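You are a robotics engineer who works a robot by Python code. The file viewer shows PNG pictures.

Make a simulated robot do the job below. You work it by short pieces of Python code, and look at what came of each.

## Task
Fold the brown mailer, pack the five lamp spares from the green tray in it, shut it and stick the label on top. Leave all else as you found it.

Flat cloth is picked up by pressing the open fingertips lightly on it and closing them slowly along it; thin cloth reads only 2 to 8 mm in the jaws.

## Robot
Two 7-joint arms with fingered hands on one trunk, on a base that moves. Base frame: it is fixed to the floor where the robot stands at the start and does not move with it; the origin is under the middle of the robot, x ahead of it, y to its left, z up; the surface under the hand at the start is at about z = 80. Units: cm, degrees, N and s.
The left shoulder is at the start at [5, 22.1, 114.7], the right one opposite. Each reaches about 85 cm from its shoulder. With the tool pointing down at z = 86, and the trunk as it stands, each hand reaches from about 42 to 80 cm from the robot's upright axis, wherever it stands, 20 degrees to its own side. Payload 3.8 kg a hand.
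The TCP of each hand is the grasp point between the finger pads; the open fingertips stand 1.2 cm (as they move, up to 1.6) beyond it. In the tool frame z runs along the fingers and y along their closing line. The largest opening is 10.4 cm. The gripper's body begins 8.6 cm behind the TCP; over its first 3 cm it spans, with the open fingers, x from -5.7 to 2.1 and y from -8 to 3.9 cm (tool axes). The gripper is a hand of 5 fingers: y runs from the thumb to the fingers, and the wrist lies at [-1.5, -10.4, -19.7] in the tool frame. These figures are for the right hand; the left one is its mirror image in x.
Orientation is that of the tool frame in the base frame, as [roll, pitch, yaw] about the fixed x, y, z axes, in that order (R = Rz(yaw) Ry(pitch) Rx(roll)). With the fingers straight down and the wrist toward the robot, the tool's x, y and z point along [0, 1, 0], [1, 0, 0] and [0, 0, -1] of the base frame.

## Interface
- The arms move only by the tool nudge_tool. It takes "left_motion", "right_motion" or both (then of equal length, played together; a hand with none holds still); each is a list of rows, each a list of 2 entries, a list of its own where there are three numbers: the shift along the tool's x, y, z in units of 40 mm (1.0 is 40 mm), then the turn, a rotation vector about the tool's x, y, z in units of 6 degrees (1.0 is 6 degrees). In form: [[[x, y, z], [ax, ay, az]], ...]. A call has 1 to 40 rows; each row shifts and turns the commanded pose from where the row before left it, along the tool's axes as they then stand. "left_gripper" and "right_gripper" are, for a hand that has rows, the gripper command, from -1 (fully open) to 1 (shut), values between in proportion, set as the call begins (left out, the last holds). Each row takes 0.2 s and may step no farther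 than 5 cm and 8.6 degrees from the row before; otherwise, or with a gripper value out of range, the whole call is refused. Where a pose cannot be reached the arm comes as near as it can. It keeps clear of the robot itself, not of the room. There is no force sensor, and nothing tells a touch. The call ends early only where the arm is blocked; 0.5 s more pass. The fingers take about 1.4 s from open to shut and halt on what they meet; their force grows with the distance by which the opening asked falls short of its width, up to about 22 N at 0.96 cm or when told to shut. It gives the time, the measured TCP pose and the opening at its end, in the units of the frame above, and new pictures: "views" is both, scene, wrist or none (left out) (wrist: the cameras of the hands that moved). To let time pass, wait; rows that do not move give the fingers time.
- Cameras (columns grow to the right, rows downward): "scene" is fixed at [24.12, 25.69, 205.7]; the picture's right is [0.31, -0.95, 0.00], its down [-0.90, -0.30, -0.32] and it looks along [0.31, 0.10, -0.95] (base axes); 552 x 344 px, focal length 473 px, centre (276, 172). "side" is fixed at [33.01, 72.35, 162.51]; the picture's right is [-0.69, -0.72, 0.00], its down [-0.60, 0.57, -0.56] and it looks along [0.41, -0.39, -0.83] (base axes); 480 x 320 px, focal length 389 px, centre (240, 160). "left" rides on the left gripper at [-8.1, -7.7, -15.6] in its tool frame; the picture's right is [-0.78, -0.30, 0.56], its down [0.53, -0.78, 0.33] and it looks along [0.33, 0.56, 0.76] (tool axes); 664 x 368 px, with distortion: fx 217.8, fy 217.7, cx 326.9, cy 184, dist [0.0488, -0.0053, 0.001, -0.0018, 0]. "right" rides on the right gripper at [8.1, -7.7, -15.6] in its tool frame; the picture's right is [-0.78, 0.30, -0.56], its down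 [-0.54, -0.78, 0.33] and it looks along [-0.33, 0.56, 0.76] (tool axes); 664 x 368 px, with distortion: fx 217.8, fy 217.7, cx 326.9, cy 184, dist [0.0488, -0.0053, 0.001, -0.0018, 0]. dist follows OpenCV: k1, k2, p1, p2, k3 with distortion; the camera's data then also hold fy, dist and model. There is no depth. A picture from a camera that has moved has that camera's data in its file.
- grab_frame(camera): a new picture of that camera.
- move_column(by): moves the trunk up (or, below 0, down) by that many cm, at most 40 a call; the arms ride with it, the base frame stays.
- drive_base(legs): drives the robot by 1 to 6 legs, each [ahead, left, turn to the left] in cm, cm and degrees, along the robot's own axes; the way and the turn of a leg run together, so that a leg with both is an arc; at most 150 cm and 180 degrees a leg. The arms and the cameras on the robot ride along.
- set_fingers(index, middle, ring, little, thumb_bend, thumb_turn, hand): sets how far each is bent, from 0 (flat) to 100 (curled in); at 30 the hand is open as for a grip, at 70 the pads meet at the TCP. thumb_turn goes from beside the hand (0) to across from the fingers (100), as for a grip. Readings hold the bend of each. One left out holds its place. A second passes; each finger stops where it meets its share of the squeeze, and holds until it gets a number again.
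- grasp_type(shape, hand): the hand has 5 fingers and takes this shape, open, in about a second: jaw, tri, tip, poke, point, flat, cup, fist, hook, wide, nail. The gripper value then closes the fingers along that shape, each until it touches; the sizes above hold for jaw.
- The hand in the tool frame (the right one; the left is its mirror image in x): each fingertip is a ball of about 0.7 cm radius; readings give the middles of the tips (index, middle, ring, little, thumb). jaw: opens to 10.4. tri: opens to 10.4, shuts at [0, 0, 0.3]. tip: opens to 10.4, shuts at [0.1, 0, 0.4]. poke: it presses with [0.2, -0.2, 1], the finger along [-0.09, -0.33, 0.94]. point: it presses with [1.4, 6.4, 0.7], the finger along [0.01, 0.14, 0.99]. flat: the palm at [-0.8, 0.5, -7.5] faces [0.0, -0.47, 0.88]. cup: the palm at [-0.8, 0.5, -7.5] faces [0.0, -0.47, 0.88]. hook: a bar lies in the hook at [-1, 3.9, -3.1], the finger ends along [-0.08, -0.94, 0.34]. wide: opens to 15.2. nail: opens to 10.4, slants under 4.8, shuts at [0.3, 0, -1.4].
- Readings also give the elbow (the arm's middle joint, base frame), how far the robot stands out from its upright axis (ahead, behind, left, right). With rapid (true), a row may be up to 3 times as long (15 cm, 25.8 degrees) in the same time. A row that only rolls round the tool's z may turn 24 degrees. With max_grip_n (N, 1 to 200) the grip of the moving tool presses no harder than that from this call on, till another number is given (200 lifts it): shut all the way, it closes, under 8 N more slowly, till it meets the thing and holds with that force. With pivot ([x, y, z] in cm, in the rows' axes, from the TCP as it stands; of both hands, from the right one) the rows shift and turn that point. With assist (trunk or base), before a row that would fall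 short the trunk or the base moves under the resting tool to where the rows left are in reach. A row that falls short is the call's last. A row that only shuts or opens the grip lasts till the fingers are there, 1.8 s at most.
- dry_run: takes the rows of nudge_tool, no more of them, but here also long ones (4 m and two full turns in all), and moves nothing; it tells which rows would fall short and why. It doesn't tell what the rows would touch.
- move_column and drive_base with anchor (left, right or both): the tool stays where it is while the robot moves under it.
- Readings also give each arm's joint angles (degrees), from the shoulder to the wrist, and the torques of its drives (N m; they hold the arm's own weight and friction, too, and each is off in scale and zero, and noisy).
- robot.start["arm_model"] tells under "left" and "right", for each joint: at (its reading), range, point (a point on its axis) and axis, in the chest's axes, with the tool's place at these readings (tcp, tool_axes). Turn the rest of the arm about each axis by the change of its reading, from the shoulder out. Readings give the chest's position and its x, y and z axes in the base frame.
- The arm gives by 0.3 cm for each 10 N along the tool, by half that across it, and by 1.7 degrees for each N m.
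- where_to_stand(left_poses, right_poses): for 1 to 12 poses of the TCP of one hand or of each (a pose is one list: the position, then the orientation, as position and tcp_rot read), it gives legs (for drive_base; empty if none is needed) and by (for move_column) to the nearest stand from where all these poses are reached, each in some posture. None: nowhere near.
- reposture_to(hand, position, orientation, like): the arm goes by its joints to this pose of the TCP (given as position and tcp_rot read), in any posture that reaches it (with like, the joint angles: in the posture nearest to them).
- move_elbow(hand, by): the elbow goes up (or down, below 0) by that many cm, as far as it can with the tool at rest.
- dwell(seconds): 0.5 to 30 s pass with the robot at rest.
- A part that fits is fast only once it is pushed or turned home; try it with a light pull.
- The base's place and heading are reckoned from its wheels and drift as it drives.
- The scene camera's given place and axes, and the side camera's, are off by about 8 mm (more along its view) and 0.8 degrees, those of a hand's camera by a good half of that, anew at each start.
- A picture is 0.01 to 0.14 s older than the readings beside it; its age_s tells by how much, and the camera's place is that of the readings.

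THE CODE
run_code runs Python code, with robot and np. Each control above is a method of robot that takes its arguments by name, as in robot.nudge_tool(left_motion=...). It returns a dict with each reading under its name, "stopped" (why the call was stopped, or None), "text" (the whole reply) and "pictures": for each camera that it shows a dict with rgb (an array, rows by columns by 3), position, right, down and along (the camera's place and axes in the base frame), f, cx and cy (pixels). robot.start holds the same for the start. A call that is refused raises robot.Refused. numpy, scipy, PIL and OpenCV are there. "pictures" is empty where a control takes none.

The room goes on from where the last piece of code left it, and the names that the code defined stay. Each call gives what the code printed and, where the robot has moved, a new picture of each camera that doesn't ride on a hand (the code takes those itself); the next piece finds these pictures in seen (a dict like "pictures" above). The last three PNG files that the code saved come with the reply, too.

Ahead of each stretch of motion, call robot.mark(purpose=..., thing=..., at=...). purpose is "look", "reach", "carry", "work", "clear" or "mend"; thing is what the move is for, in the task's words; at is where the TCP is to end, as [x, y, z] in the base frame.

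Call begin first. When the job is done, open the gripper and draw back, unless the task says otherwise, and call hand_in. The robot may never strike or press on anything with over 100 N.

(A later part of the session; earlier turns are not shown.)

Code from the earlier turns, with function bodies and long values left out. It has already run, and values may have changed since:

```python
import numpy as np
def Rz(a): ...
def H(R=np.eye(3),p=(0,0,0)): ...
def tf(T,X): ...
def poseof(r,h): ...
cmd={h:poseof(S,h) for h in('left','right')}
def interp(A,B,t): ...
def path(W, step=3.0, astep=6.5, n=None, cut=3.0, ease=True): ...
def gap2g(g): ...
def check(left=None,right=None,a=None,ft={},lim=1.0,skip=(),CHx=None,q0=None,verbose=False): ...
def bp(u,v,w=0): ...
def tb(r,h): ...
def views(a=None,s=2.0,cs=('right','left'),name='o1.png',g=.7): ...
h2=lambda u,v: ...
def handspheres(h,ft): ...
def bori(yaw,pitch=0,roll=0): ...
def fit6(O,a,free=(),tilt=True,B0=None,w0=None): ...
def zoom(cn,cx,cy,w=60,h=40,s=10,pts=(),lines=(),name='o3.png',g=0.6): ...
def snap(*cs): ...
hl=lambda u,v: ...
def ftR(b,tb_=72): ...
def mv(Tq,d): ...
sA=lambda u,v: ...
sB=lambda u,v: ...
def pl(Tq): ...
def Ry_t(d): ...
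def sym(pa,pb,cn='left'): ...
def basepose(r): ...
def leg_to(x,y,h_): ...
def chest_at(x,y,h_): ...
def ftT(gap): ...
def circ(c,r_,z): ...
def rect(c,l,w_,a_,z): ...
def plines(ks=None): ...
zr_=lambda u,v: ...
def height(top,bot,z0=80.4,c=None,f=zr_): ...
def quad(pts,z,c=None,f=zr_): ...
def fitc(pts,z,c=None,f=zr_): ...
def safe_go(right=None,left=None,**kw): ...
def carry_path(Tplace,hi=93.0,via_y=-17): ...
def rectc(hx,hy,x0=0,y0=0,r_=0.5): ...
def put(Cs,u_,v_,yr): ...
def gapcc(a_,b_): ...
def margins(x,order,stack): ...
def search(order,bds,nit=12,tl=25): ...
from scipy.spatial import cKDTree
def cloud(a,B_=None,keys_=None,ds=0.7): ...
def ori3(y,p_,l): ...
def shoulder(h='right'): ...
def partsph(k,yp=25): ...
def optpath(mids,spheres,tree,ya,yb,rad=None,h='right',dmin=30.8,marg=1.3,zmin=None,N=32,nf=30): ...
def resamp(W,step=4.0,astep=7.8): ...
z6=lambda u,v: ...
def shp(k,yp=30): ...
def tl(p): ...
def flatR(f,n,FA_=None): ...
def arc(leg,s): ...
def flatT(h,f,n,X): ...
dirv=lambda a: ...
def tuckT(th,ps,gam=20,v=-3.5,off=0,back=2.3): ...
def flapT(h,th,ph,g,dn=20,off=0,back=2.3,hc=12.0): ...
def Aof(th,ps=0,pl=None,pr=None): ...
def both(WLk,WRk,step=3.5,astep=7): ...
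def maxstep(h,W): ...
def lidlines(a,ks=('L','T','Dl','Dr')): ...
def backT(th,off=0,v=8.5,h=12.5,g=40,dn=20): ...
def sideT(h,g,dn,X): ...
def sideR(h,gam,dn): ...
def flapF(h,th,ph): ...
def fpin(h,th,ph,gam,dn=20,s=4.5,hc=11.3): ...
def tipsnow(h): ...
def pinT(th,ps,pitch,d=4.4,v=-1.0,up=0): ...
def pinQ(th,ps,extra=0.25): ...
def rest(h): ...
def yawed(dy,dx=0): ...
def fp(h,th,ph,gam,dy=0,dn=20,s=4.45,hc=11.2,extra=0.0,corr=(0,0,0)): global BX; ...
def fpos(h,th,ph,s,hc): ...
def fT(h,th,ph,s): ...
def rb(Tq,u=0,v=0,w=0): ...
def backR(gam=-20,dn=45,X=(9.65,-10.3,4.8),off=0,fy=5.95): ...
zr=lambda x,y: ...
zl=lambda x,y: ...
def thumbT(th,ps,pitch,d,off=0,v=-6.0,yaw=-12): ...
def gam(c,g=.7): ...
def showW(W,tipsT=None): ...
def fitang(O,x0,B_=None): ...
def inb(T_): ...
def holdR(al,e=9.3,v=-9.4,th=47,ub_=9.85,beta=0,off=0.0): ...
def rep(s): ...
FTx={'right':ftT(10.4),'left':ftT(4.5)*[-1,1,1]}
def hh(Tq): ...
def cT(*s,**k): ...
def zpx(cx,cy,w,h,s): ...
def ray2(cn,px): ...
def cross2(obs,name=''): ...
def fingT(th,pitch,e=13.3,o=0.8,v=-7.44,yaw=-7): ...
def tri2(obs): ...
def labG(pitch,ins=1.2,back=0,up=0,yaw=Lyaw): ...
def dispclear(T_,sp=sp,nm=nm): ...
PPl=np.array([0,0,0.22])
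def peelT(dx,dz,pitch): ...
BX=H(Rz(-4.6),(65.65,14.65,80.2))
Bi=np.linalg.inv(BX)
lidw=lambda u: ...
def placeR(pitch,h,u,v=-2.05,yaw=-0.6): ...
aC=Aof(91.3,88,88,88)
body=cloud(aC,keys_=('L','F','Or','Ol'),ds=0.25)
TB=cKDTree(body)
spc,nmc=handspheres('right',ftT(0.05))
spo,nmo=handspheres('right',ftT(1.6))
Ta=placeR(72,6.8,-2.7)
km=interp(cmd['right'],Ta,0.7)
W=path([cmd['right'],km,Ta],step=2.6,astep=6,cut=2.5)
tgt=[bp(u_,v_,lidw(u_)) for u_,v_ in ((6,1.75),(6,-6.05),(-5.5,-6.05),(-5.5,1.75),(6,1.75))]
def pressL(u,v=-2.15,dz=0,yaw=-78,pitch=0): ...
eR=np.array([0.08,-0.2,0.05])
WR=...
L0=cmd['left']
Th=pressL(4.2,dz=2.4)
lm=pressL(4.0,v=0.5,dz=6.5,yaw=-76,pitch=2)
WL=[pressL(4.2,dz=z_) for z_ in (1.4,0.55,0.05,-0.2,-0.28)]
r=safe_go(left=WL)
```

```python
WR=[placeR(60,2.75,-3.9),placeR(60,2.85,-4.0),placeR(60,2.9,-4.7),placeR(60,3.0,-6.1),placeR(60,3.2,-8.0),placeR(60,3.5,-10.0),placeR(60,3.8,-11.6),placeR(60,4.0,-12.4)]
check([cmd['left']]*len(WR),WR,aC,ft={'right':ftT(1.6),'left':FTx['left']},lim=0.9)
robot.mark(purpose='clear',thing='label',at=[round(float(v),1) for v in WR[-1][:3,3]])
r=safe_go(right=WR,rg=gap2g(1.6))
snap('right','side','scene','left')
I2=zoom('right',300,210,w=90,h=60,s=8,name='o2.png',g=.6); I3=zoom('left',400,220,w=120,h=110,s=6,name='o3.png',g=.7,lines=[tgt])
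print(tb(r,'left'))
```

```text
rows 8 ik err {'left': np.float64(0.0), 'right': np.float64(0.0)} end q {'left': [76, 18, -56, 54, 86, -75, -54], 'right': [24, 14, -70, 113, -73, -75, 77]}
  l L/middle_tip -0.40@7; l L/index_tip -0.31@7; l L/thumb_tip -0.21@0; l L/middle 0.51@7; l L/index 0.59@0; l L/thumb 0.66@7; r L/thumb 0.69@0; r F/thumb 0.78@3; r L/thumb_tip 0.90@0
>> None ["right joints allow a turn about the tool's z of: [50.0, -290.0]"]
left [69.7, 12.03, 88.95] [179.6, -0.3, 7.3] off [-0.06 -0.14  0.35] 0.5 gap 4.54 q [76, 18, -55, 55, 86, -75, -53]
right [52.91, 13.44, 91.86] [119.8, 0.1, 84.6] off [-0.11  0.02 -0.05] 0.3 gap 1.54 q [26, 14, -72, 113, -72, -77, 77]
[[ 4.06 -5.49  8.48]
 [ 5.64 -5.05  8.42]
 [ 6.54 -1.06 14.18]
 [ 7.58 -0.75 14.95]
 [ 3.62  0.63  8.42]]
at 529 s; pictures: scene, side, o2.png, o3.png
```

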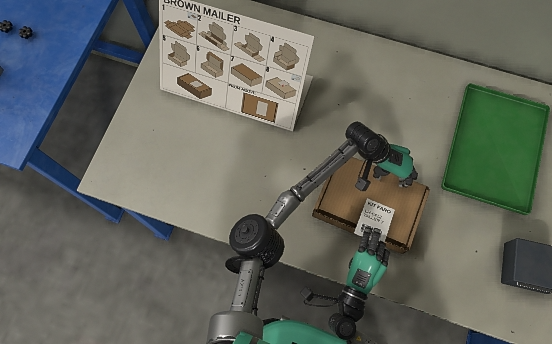

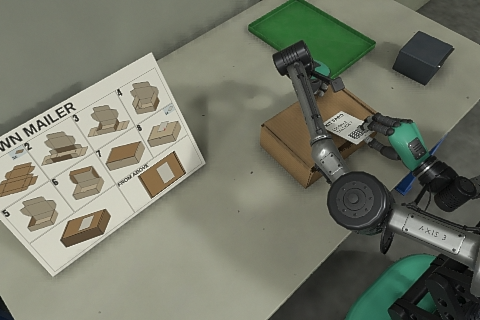

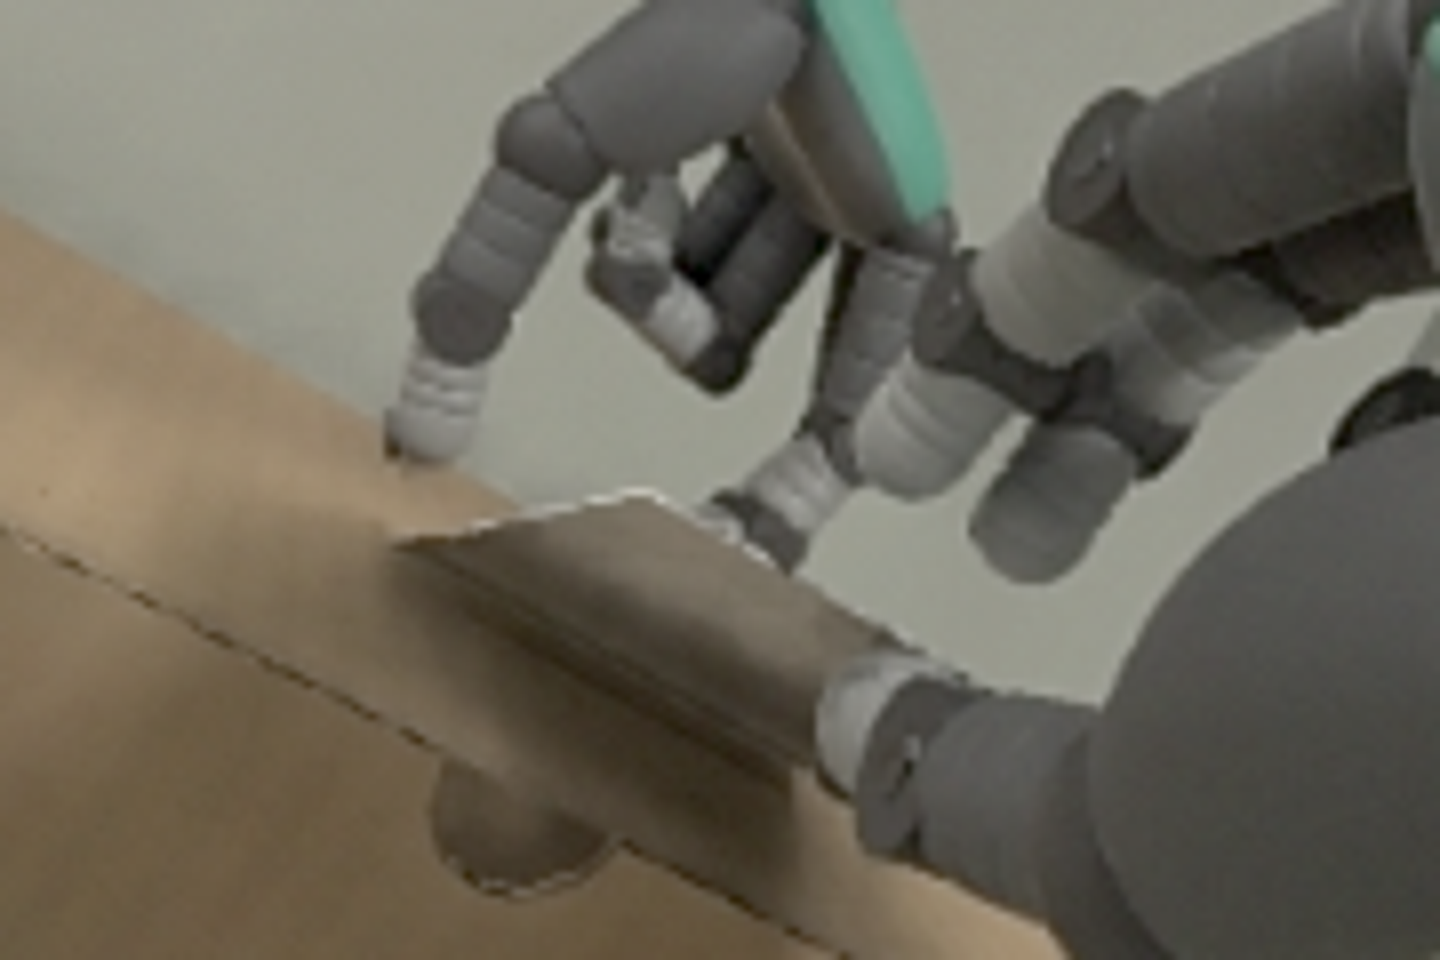

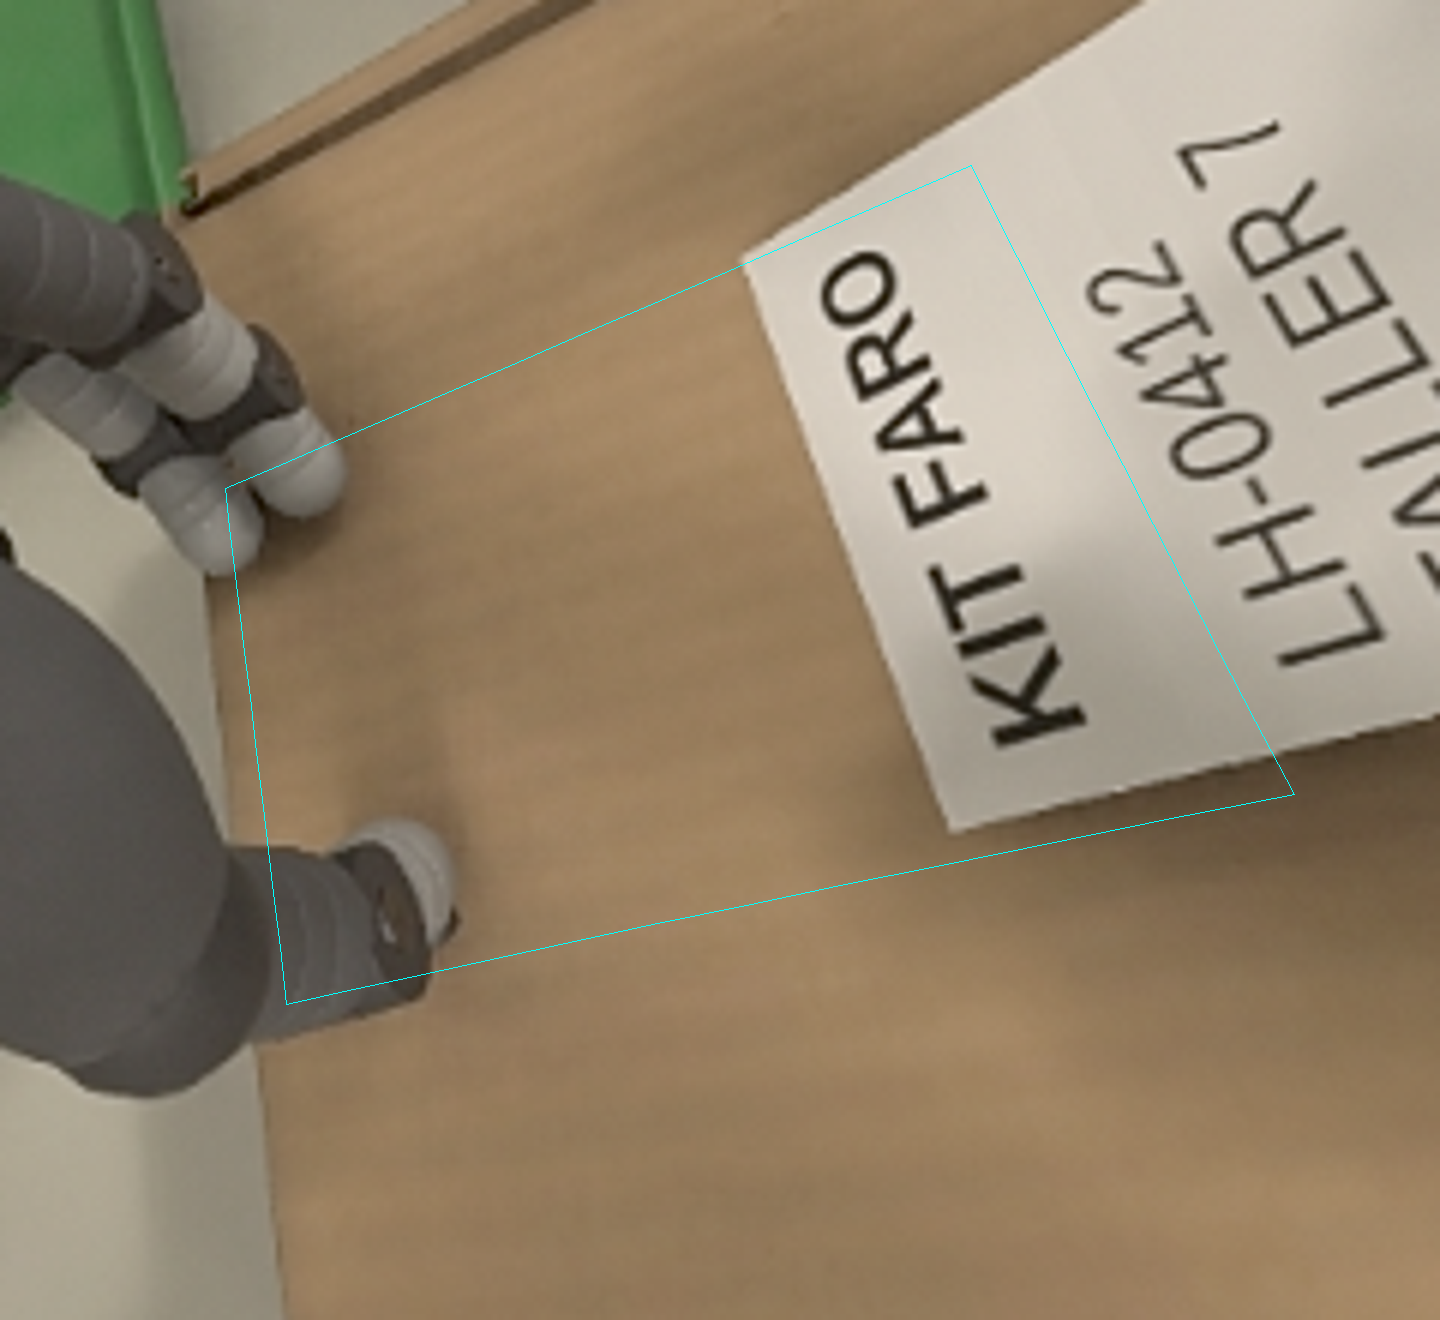

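```python
views(None)
I2=zoom('scene',375,210,w=68,h=60,s=12,name='o2.png',g=.7); I3=zoom('side',345,130,w=60,h=45,s=14,name='o3.png',g=.7)
print(r['right_fingertips'],tb(r,'right'))
```

```text
[[0.8, 1.54, 0.43], [-0.94, 1.47, 0.32], [-2.5, -0.69, -5.59], [-3.54, -0.8, -6.23], [-0.01, -1.58, 0.26]] [[-11.45  -1.44  12.78]
 [-11.61  -3.18  12.78]
 [-17.83  -4.65  13.84]
 [-18.45  -5.68  14.07]
 [-13.16  -2.23  10.16]]
at 529 s; pictures: o1.png, o2.png, o3.png
```

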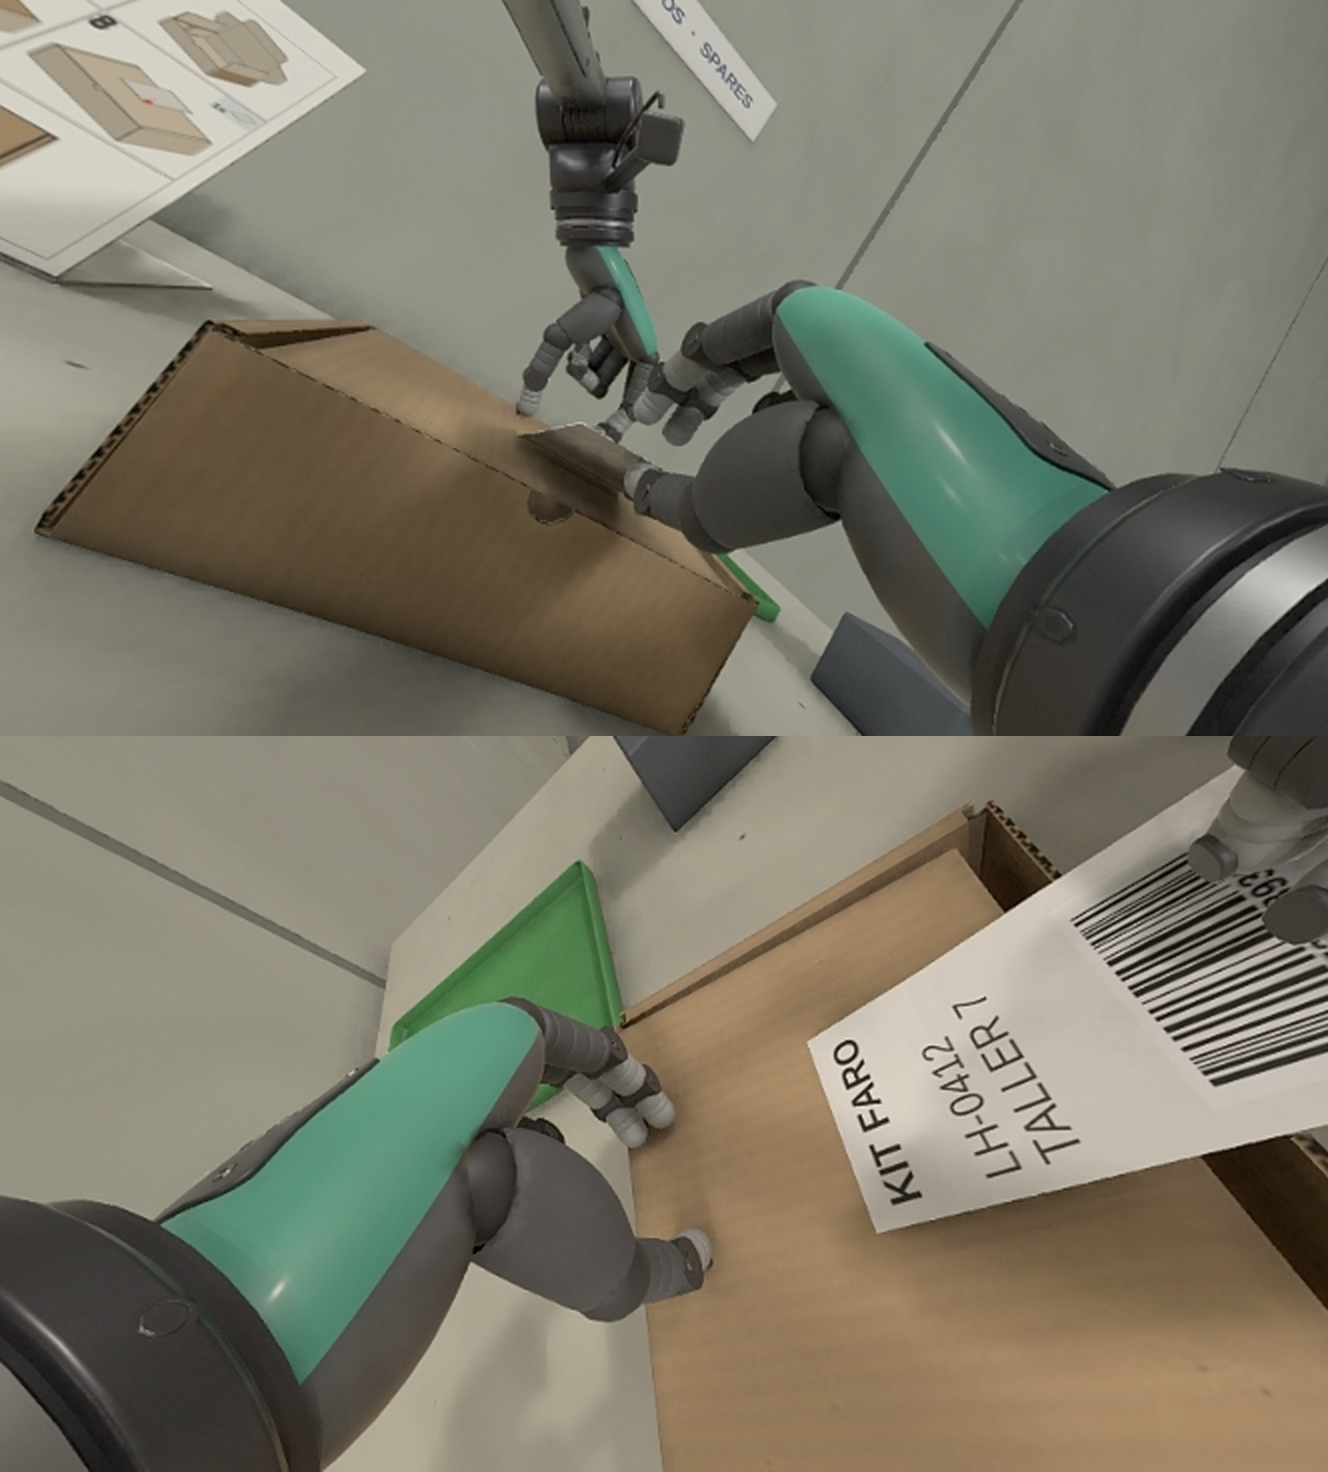

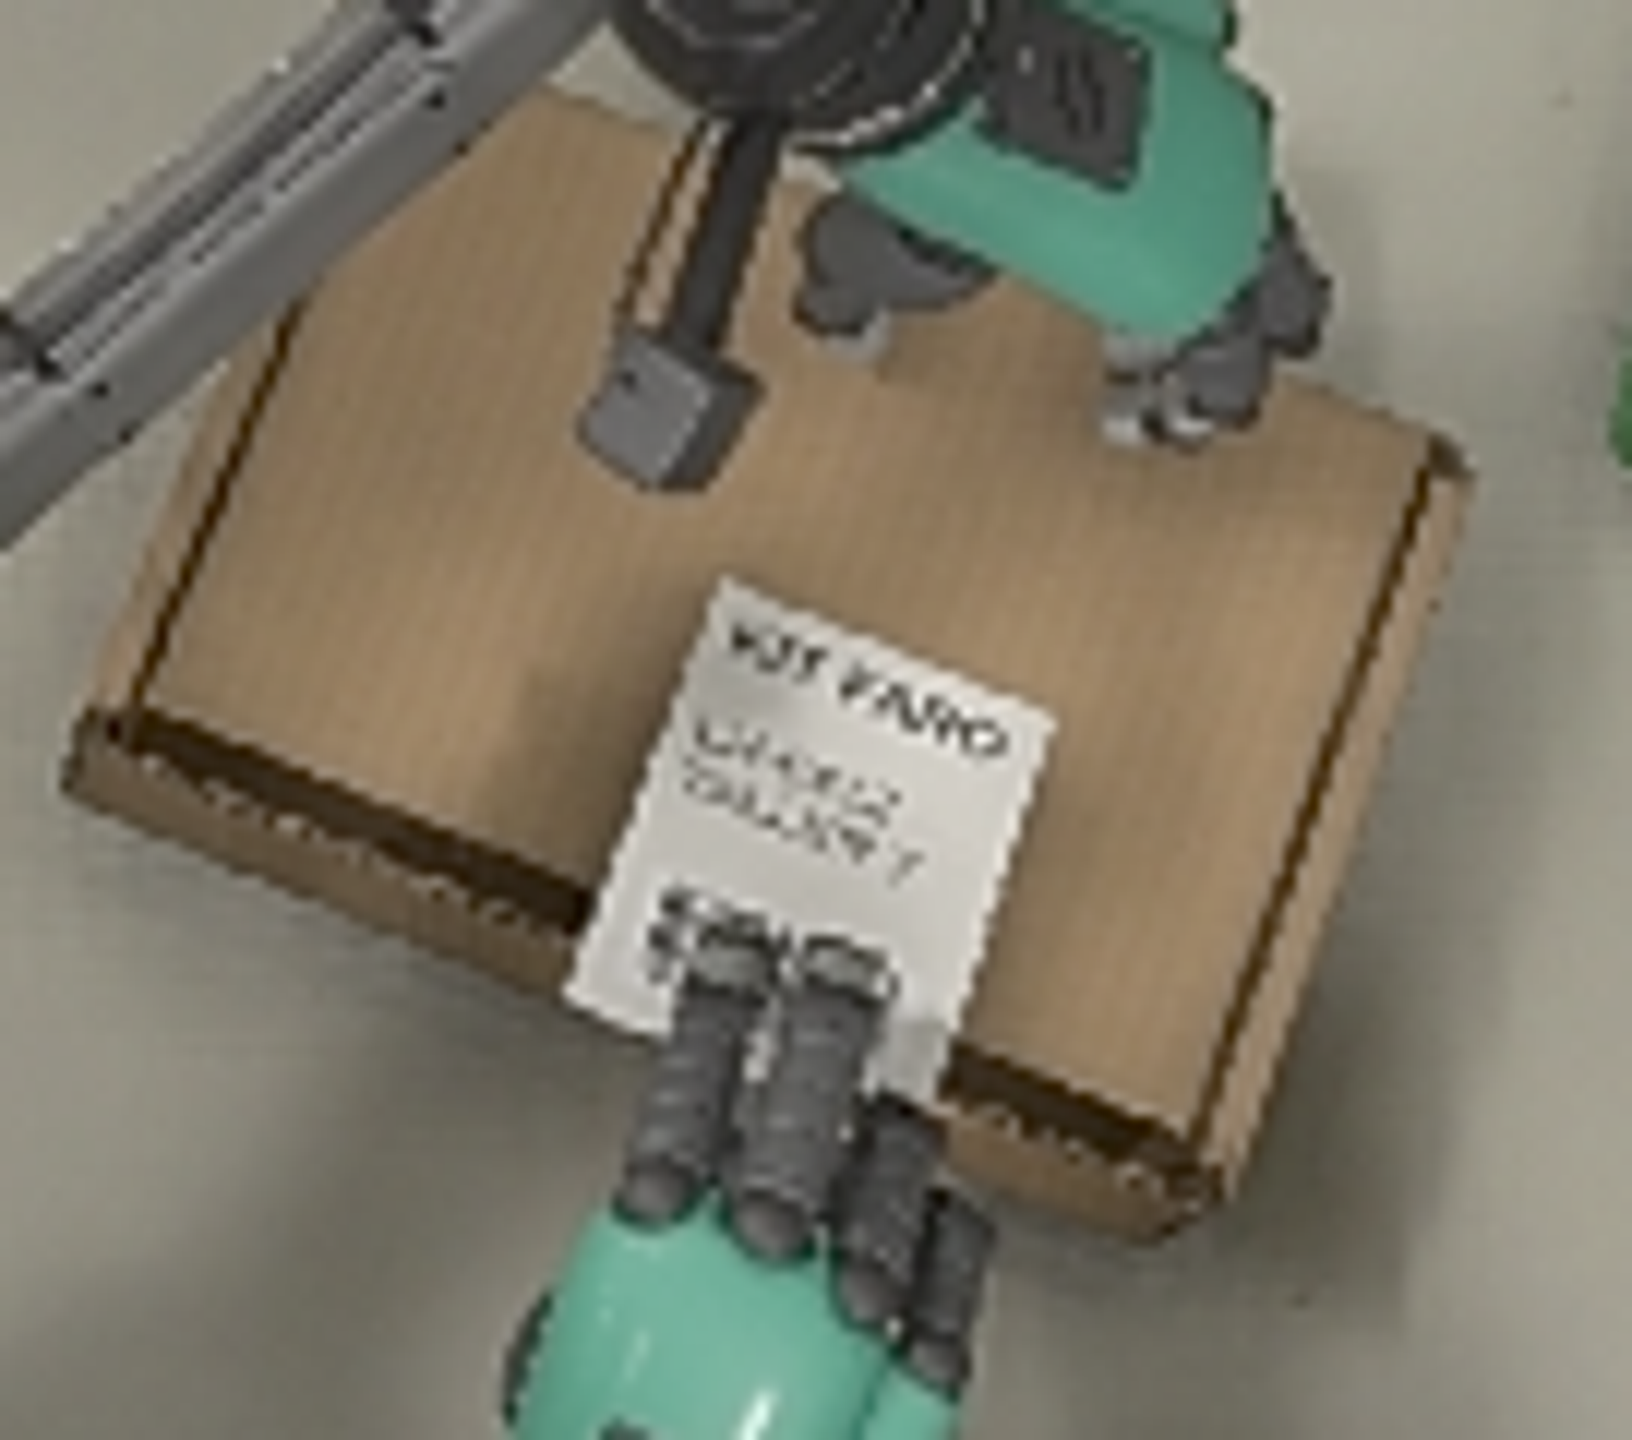

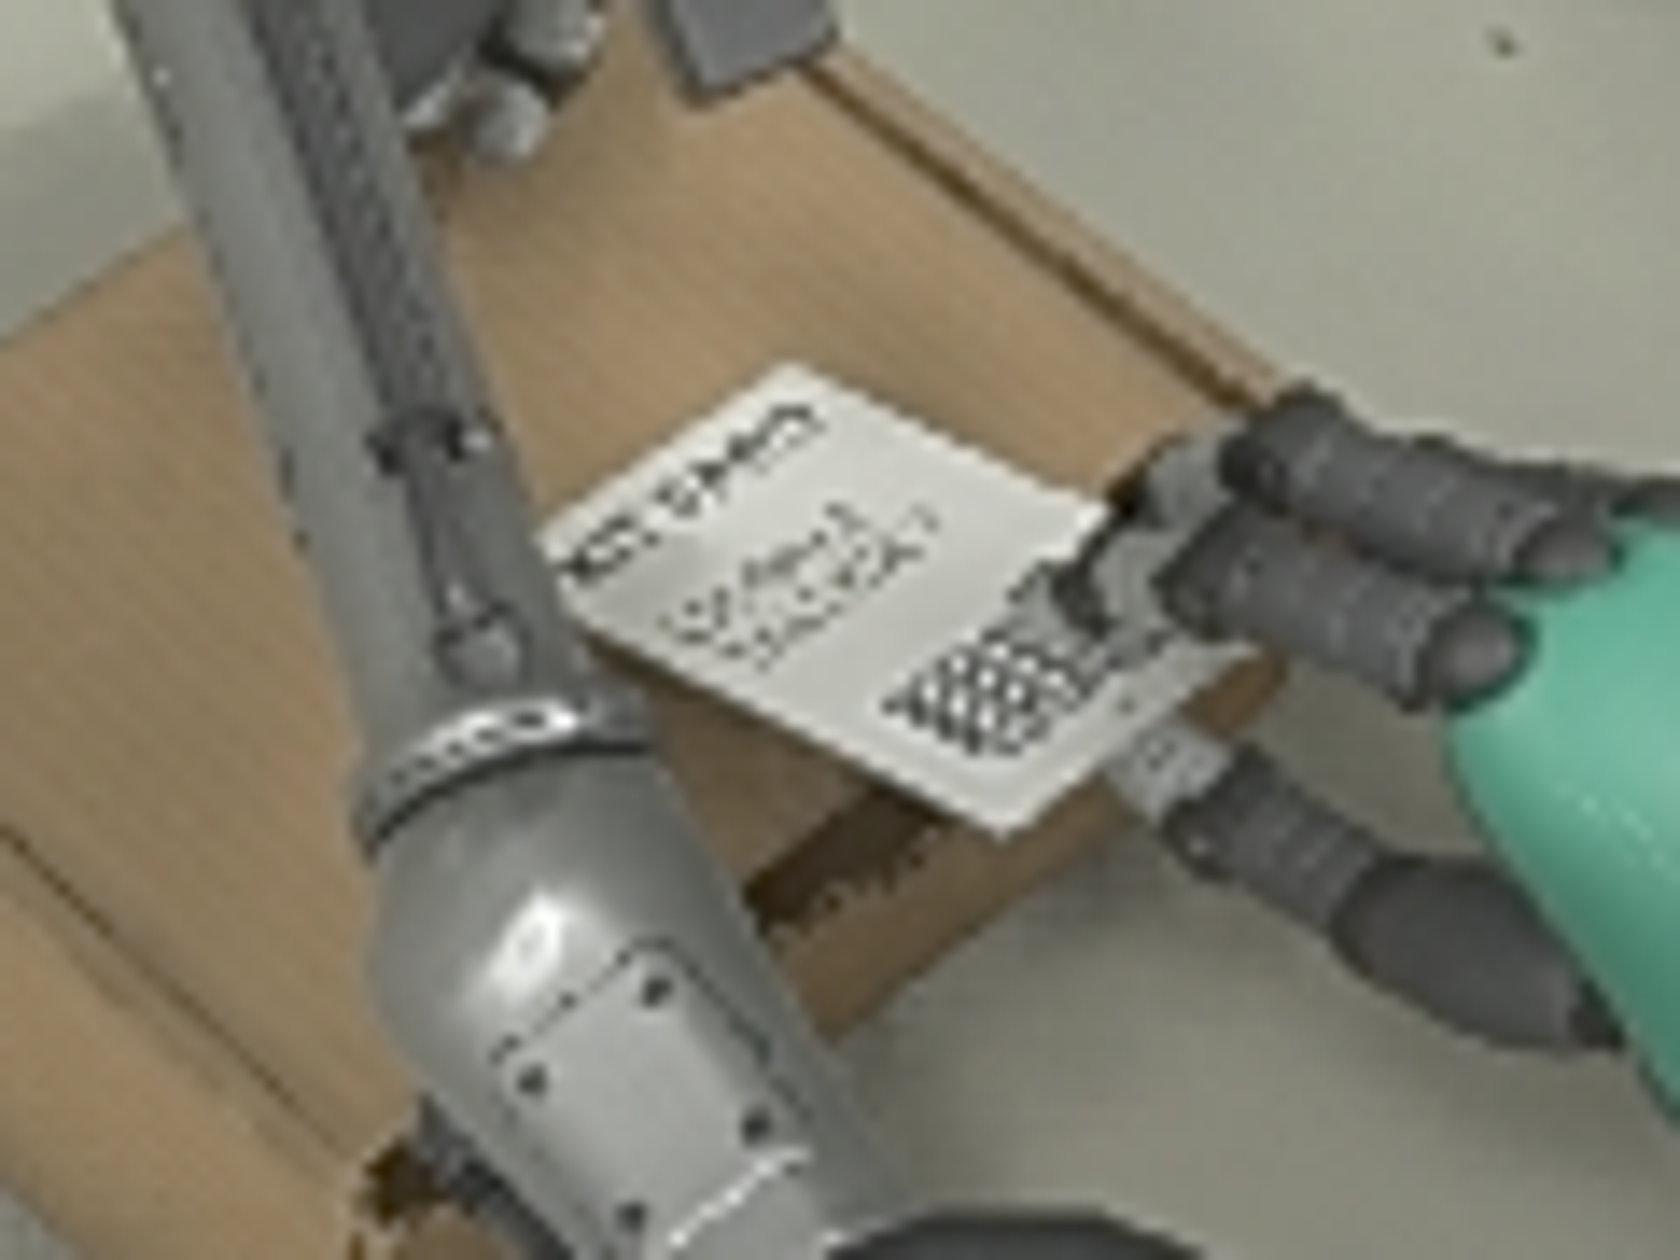

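```python
zc_=zpx(375,210,68,60,12); zs_=zpx(345,130,60,45,14); zr_2=zpx(300,210,90,60,8)
LO={'far-left':[('right',zr_2(392,546)),('left',hl(878,1232)),('scene',zc_(722,577))],
    'far-right':[('left',hl(808,1042)),('scene',zc_(1058,718)),('side',zs_(785,362)),('right',zr_2(795,772))],
    'near-left':[('right',zr_2(642,494)),('side',zs_(1000,838)),('scene',zc_(562,998))]}
TR=poseof(r,'right'); LB={}
for k,o in LO.items():
    X,res=tri2(o); LB[k]=X; print(k,'box',np.round(tf(Bi,X),2),'tool',np.round(tf(np.linalg.inv(TR),X),2),res.tolist())
O=[('left',hl(958,850),'L',32.55,-11.45),('left',hl(622,1028),'L',16.1,-11.45),('left',hl(991,802),'F',-15.85,-12.55),
   ('right',h2(213,322),'F',-15.85,12.55),('right',h2(42,533),'F',-8.45,12.55),('right',h2(757,601),'F',-15.85,-12.55),
   ('scene',zc_(148,703),'L',32.55,11.45),('scene',zc_(1190,1122),'L',32.55,-11.45),('scene',zc_(1422,448),'L',16.1,-11.45),('scene',zc_(1160,1245),'F',-8.45,-12.55),('scene',zc_(65,792),'F',-8.45,12.55)]
B4,A4=fit6(O,Aof(91,88,88,88),free=('L','F'),tilt=False); print(A4['L']+A4['B']-90, np.round(tf(Bi,B4[:3,3]),2))
print(np.round(r['right_joint torques'],1),np.round(r['left_joint torques'],1))
```

```text
far-left box [-2.59  1.42  7.5 ] tool [ 3.79  1.34 10.71] [-0.28, -0.21, -0.08, -0.04, 0.2, 0.25]
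far-right box [-2.57 -6.2   7.41] tool [-3.82  1.32 10.87] [-0.17, -0.02, 0.17, 0.12, 0.24, 0.16, -0.34, -0.2]
near-left box [-13.27   1.63  10.99] tool [ 3.85 -0.93 -0.3 ] [-0.29, -0.14, 0.16, 0.05, 0.24, 0.02]
fit [63.3  14.94 -4.85  0.   -0.    0.   94.51 85.98] ('L', 'F')
 res [[0.2, -0.0], [-0.1, 0.4], [-0.1, 0.1], [-0.4, 0.4], [0.2, -0.1], [-0.4, 0.3], [0.2, 0.2], [-0.1, 0.2], [0.1, 0.0], [-0.3, 0.1], [0.3, 0.2]]
91.37953502835182 [-2.36  0.1   0.  ]
[ 9.6 -2.6  3.   6.4 -0.7  0.3  0.3] [12.3 -0.1  4.7  4.4  0.1  0.1 -0.1]
at 529 s; pictures: none, as the robot has not moved
```

```python
BX=H(Rz(-4.85),(63.33,14.92,80.2)); Bi=np.linalg.inv(BX); BX0=BX.copy(); ub=BX[:3,0]; vb=BX[:3,1]
tgt=[bp(u_,v_,lidw(u_)) for u_,v_ in ((6,1.75),(6,-6.05),(-5.5,-6.05),(-5.5,1.75),(6,1.75))]
R0_=cmd['right']; L0=cmd['left']
WR=[rb(R0_,0.85*s,0,-0.27*s) for s in (0.15,0.45,0.8,1.0)]
WL=[rb(L0,0,0,0.5),rb(L0,-0.2,0,1.5),rb(L0,-1.0,0.05,2.7),rb(L0,-1.8,0.1,3.3)]
robot.mark(purpose='mend',thing='label, drawn off its place: grip it anew',at=[round(float(v),1) for v in WR[-1][:3,3]])
r=safe_go(left=WL,right=WR)
snap('right','side','scene','left')
views(None); I2=zoom('right',300,210,w=90,h=60,s=8,name='o2.png',g=.6); I3=zoom('side',345,130,w=60,h=45,s=14,name='o3.png',g=.7,lines=[[LB['far-left'],LB['far-right']],[LB['far-left'],LB['near-left']]])
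print(tb(r,'right'))
```

```text
>> None ["left joints allow a turn about the tool's z of: [30.0, -170.0]", "right joints allow a turn about the tool's z of: [50.0, -300.0]"]
left [67.75, 12.49, 91.89] [179.9, -0.1, 7.4] off [-0.23  0.07 -0.01] 0.1 gap 4.54 q [76, 22, -54, 64, 86, -78, -47]
right [53.62, 13.51, 91.68] [119.8, 0.1, 84.6] off [-0.24  0.16  0.04] 0.3 gap 1.86 q [26, 14, -71, 111, -72, -76, 78]
[[ -8.41  -1.43  12.6 ]
 [ -8.56  -3.17  12.6 ]
 [-14.77  -4.67  13.66]
 [-15.39  -5.71  13.89]
 [-10.13  -2.24  10.03]]
at 531 s; pictures: scene, side, o1.png, o2.png, o3.png
```

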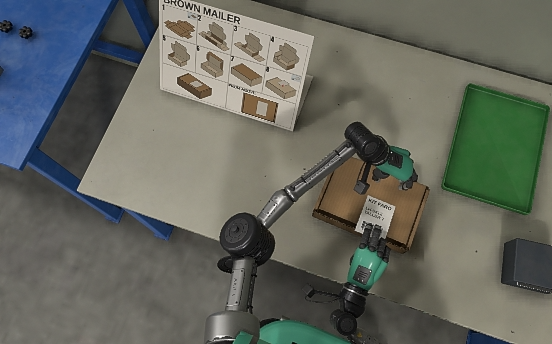

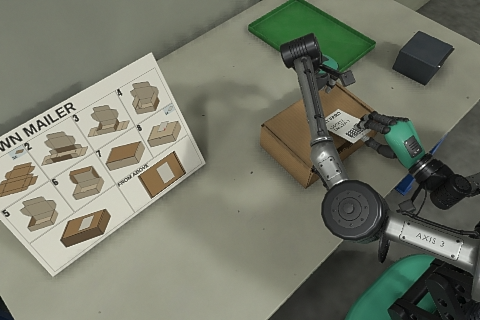

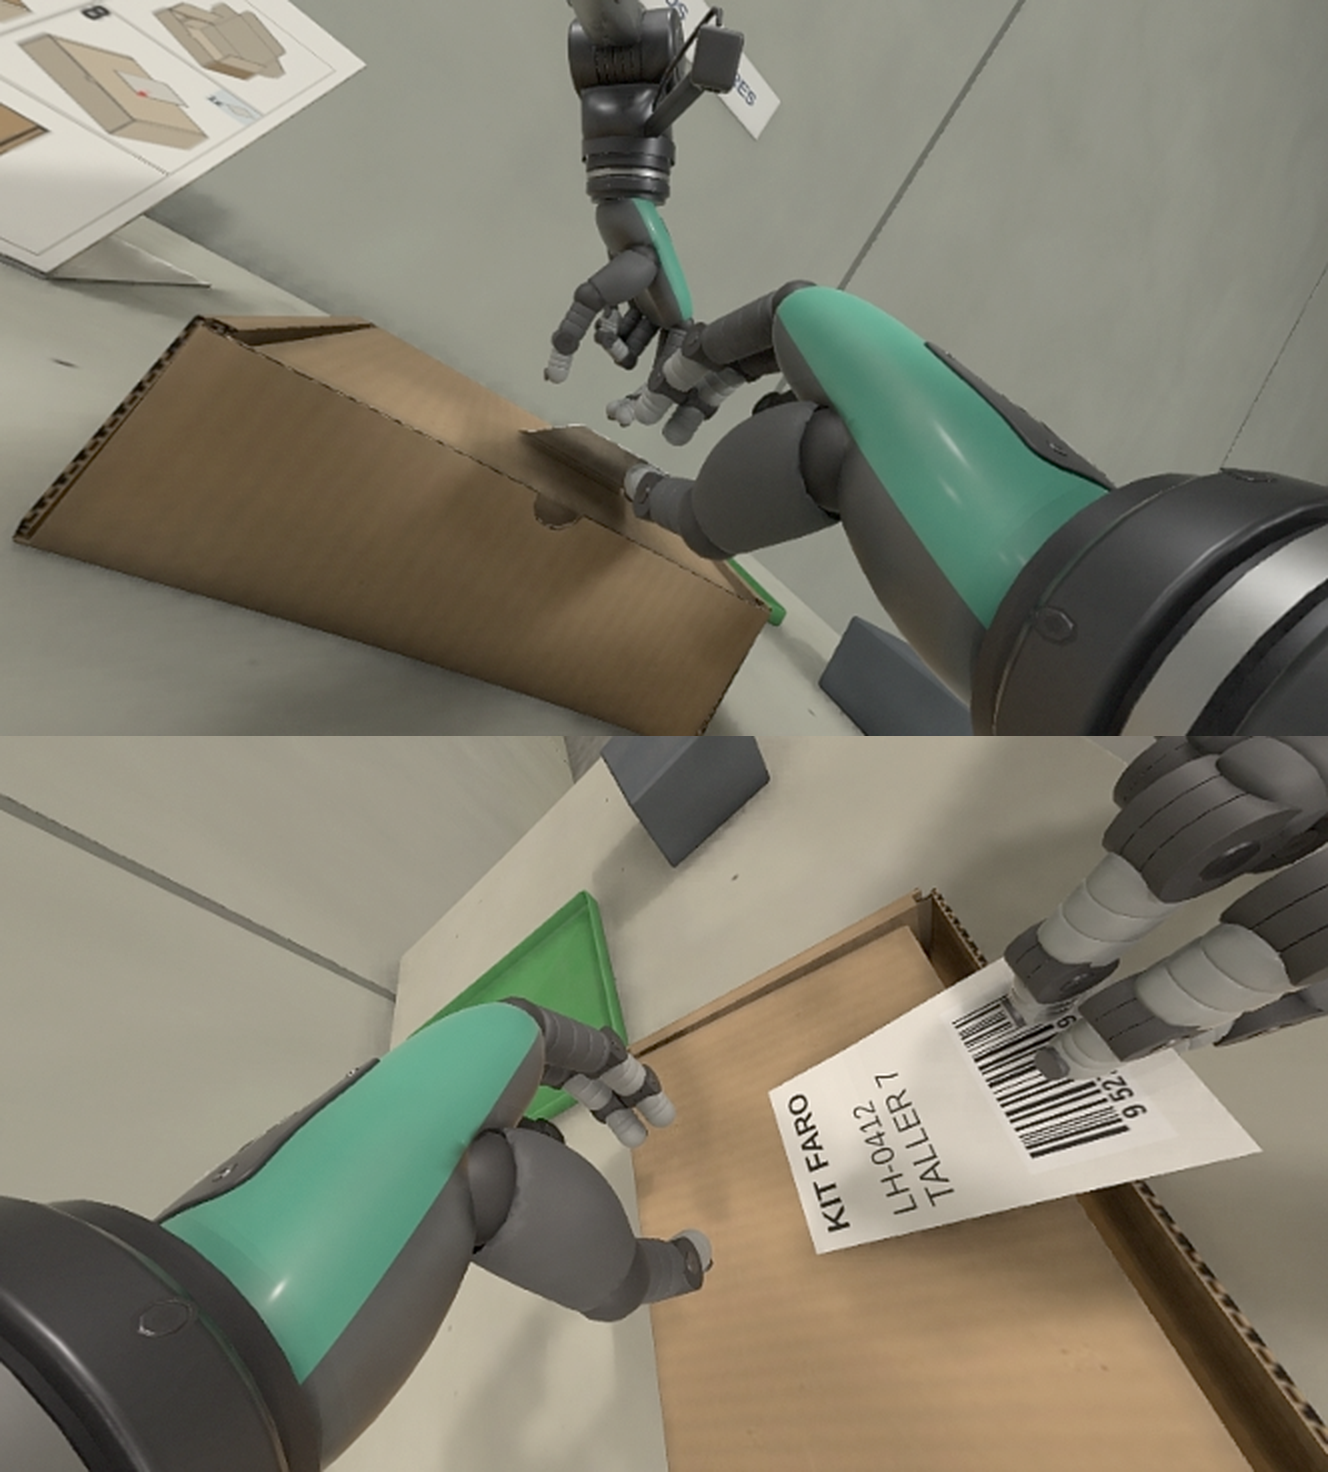

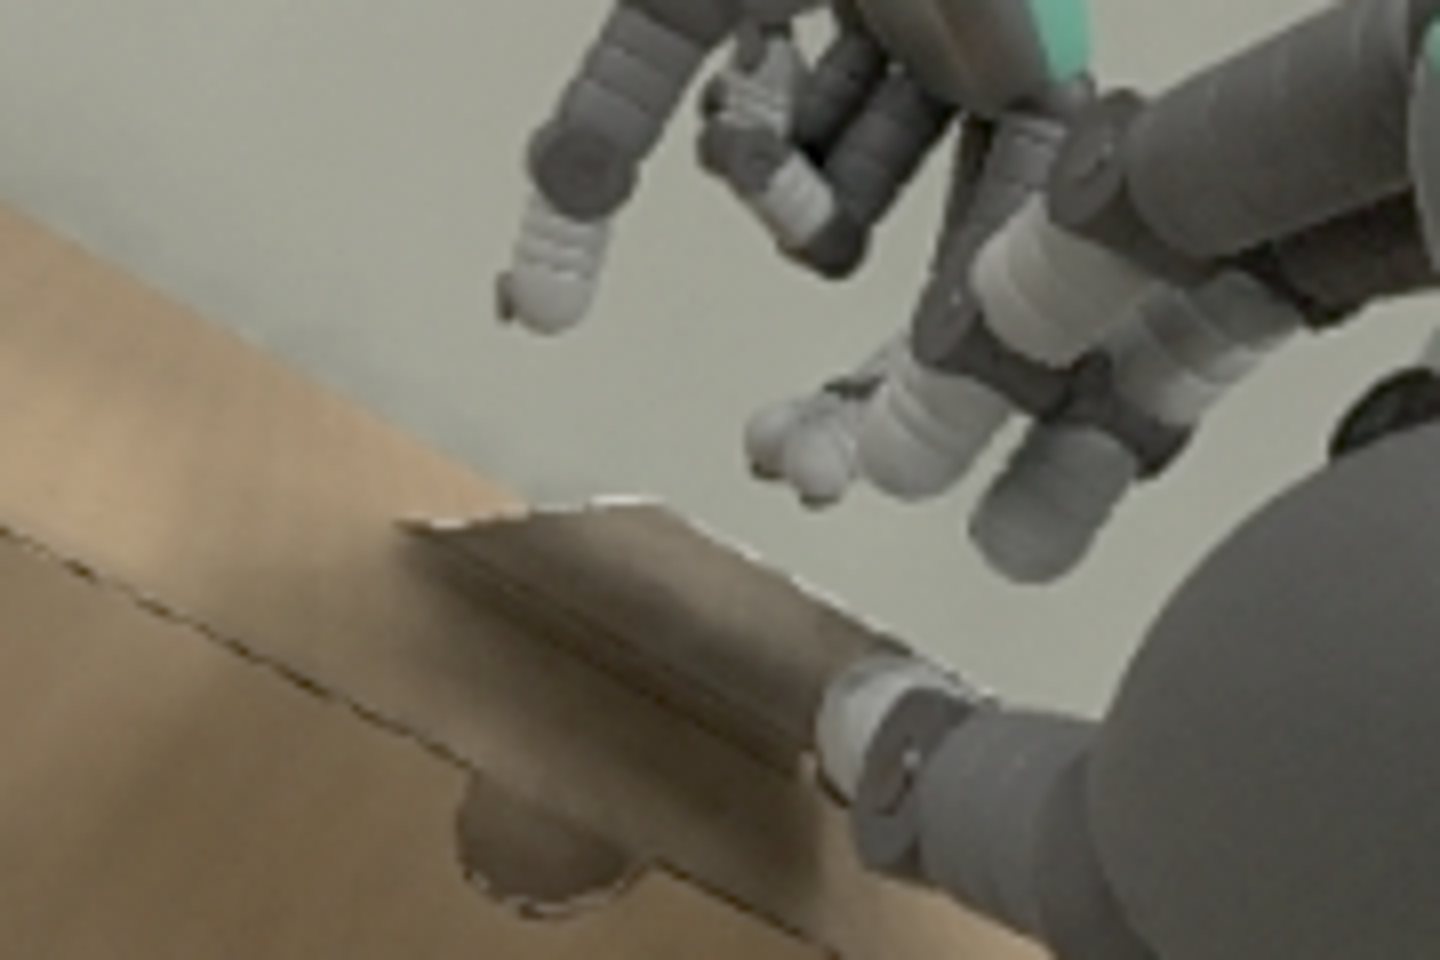

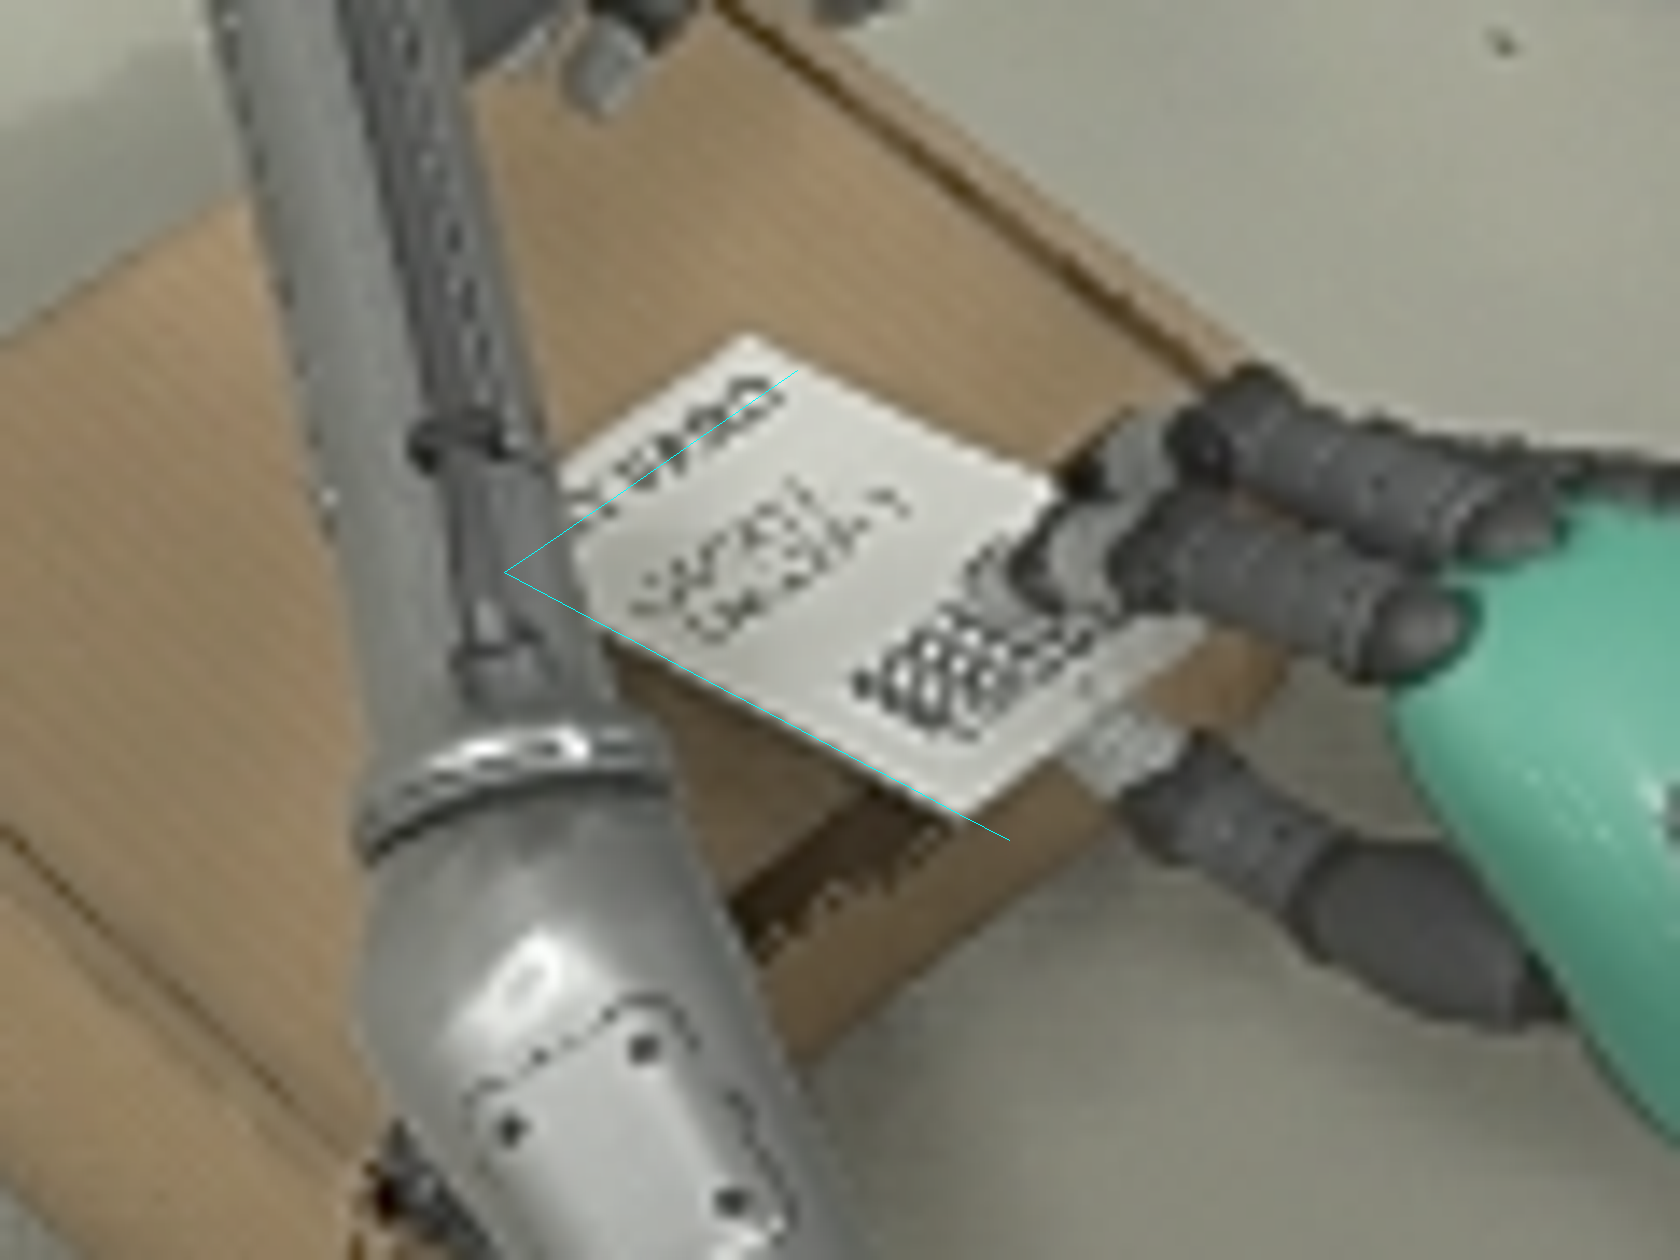

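```python
R0_=cmd['right']; L0=cmd['left']
Te=rb(R0_,5.25,0.08,-0.65)
spo,nmo=handspheres('right',ftT(1.8)); body=cloud(aC,keys_=('L','F','Or','Ol'),ds=0.25); TB=cKDTree(body)
WR=[interp(R0_,Te,s) for s in (0.06,0.2,0.37,0.54,0.71,0.86,0.96,1.0)]
for T_ in (WR[3],Te):
    X=tf(T_,spo[:,:3]); d=TB.query(X)[0]-spo[:,3]-0.15; print(round(float(d.min()),2),nmo[d.argmin()])
robot.mark(purpose='mend',thing='label: back to its place on the lid',at=[round(float(v),1) for v in Te[:3,3]])
r=safe_go(right=WR)
snap('right','side','scene','left')
I1=zoom('left',420,220,w=130,h=100,s=6,name='o1.png',g=.7,lines=[tgt]); I2=zoom('right',300,210,w=90,h=60,s=8,name='o2.png',g=.6); I3=zoom('scene',375,210,w=68,h=60,s=12,name='o3.png',g=.7,lines=[tgt])
print(tb(r,'right'))
```

```text
0.99 thumb
0.88 thumb
>> None ["right joints allow a turn about the tool's z of: [50.0, -310.0]"]
left [67.76, 12.5, 91.88] [179.9, -0.1, 7.4] off [-0.22  0.08 -0.02] 0.1 gap 4.54 q [76, 22, -54, 64, 86, -78, -47]
right [59.15, 13.13, 90.87] [119.8, 0.1, 84.5] off [ 0.05  0.15 -0.12] 0.4 gap 1.68 q [31, 12, -67, 104, -68, -71, 81]
[[-2.87 -1.35 11.79]
 [-3.02 -3.09 11.79]
 [-9.24 -4.57 12.85]
 [-9.86 -5.61 13.08]
 [-4.54 -2.11  9.12]]
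at 533 s; pictures: scene, side, o1.png, o2.png, o3.png
```

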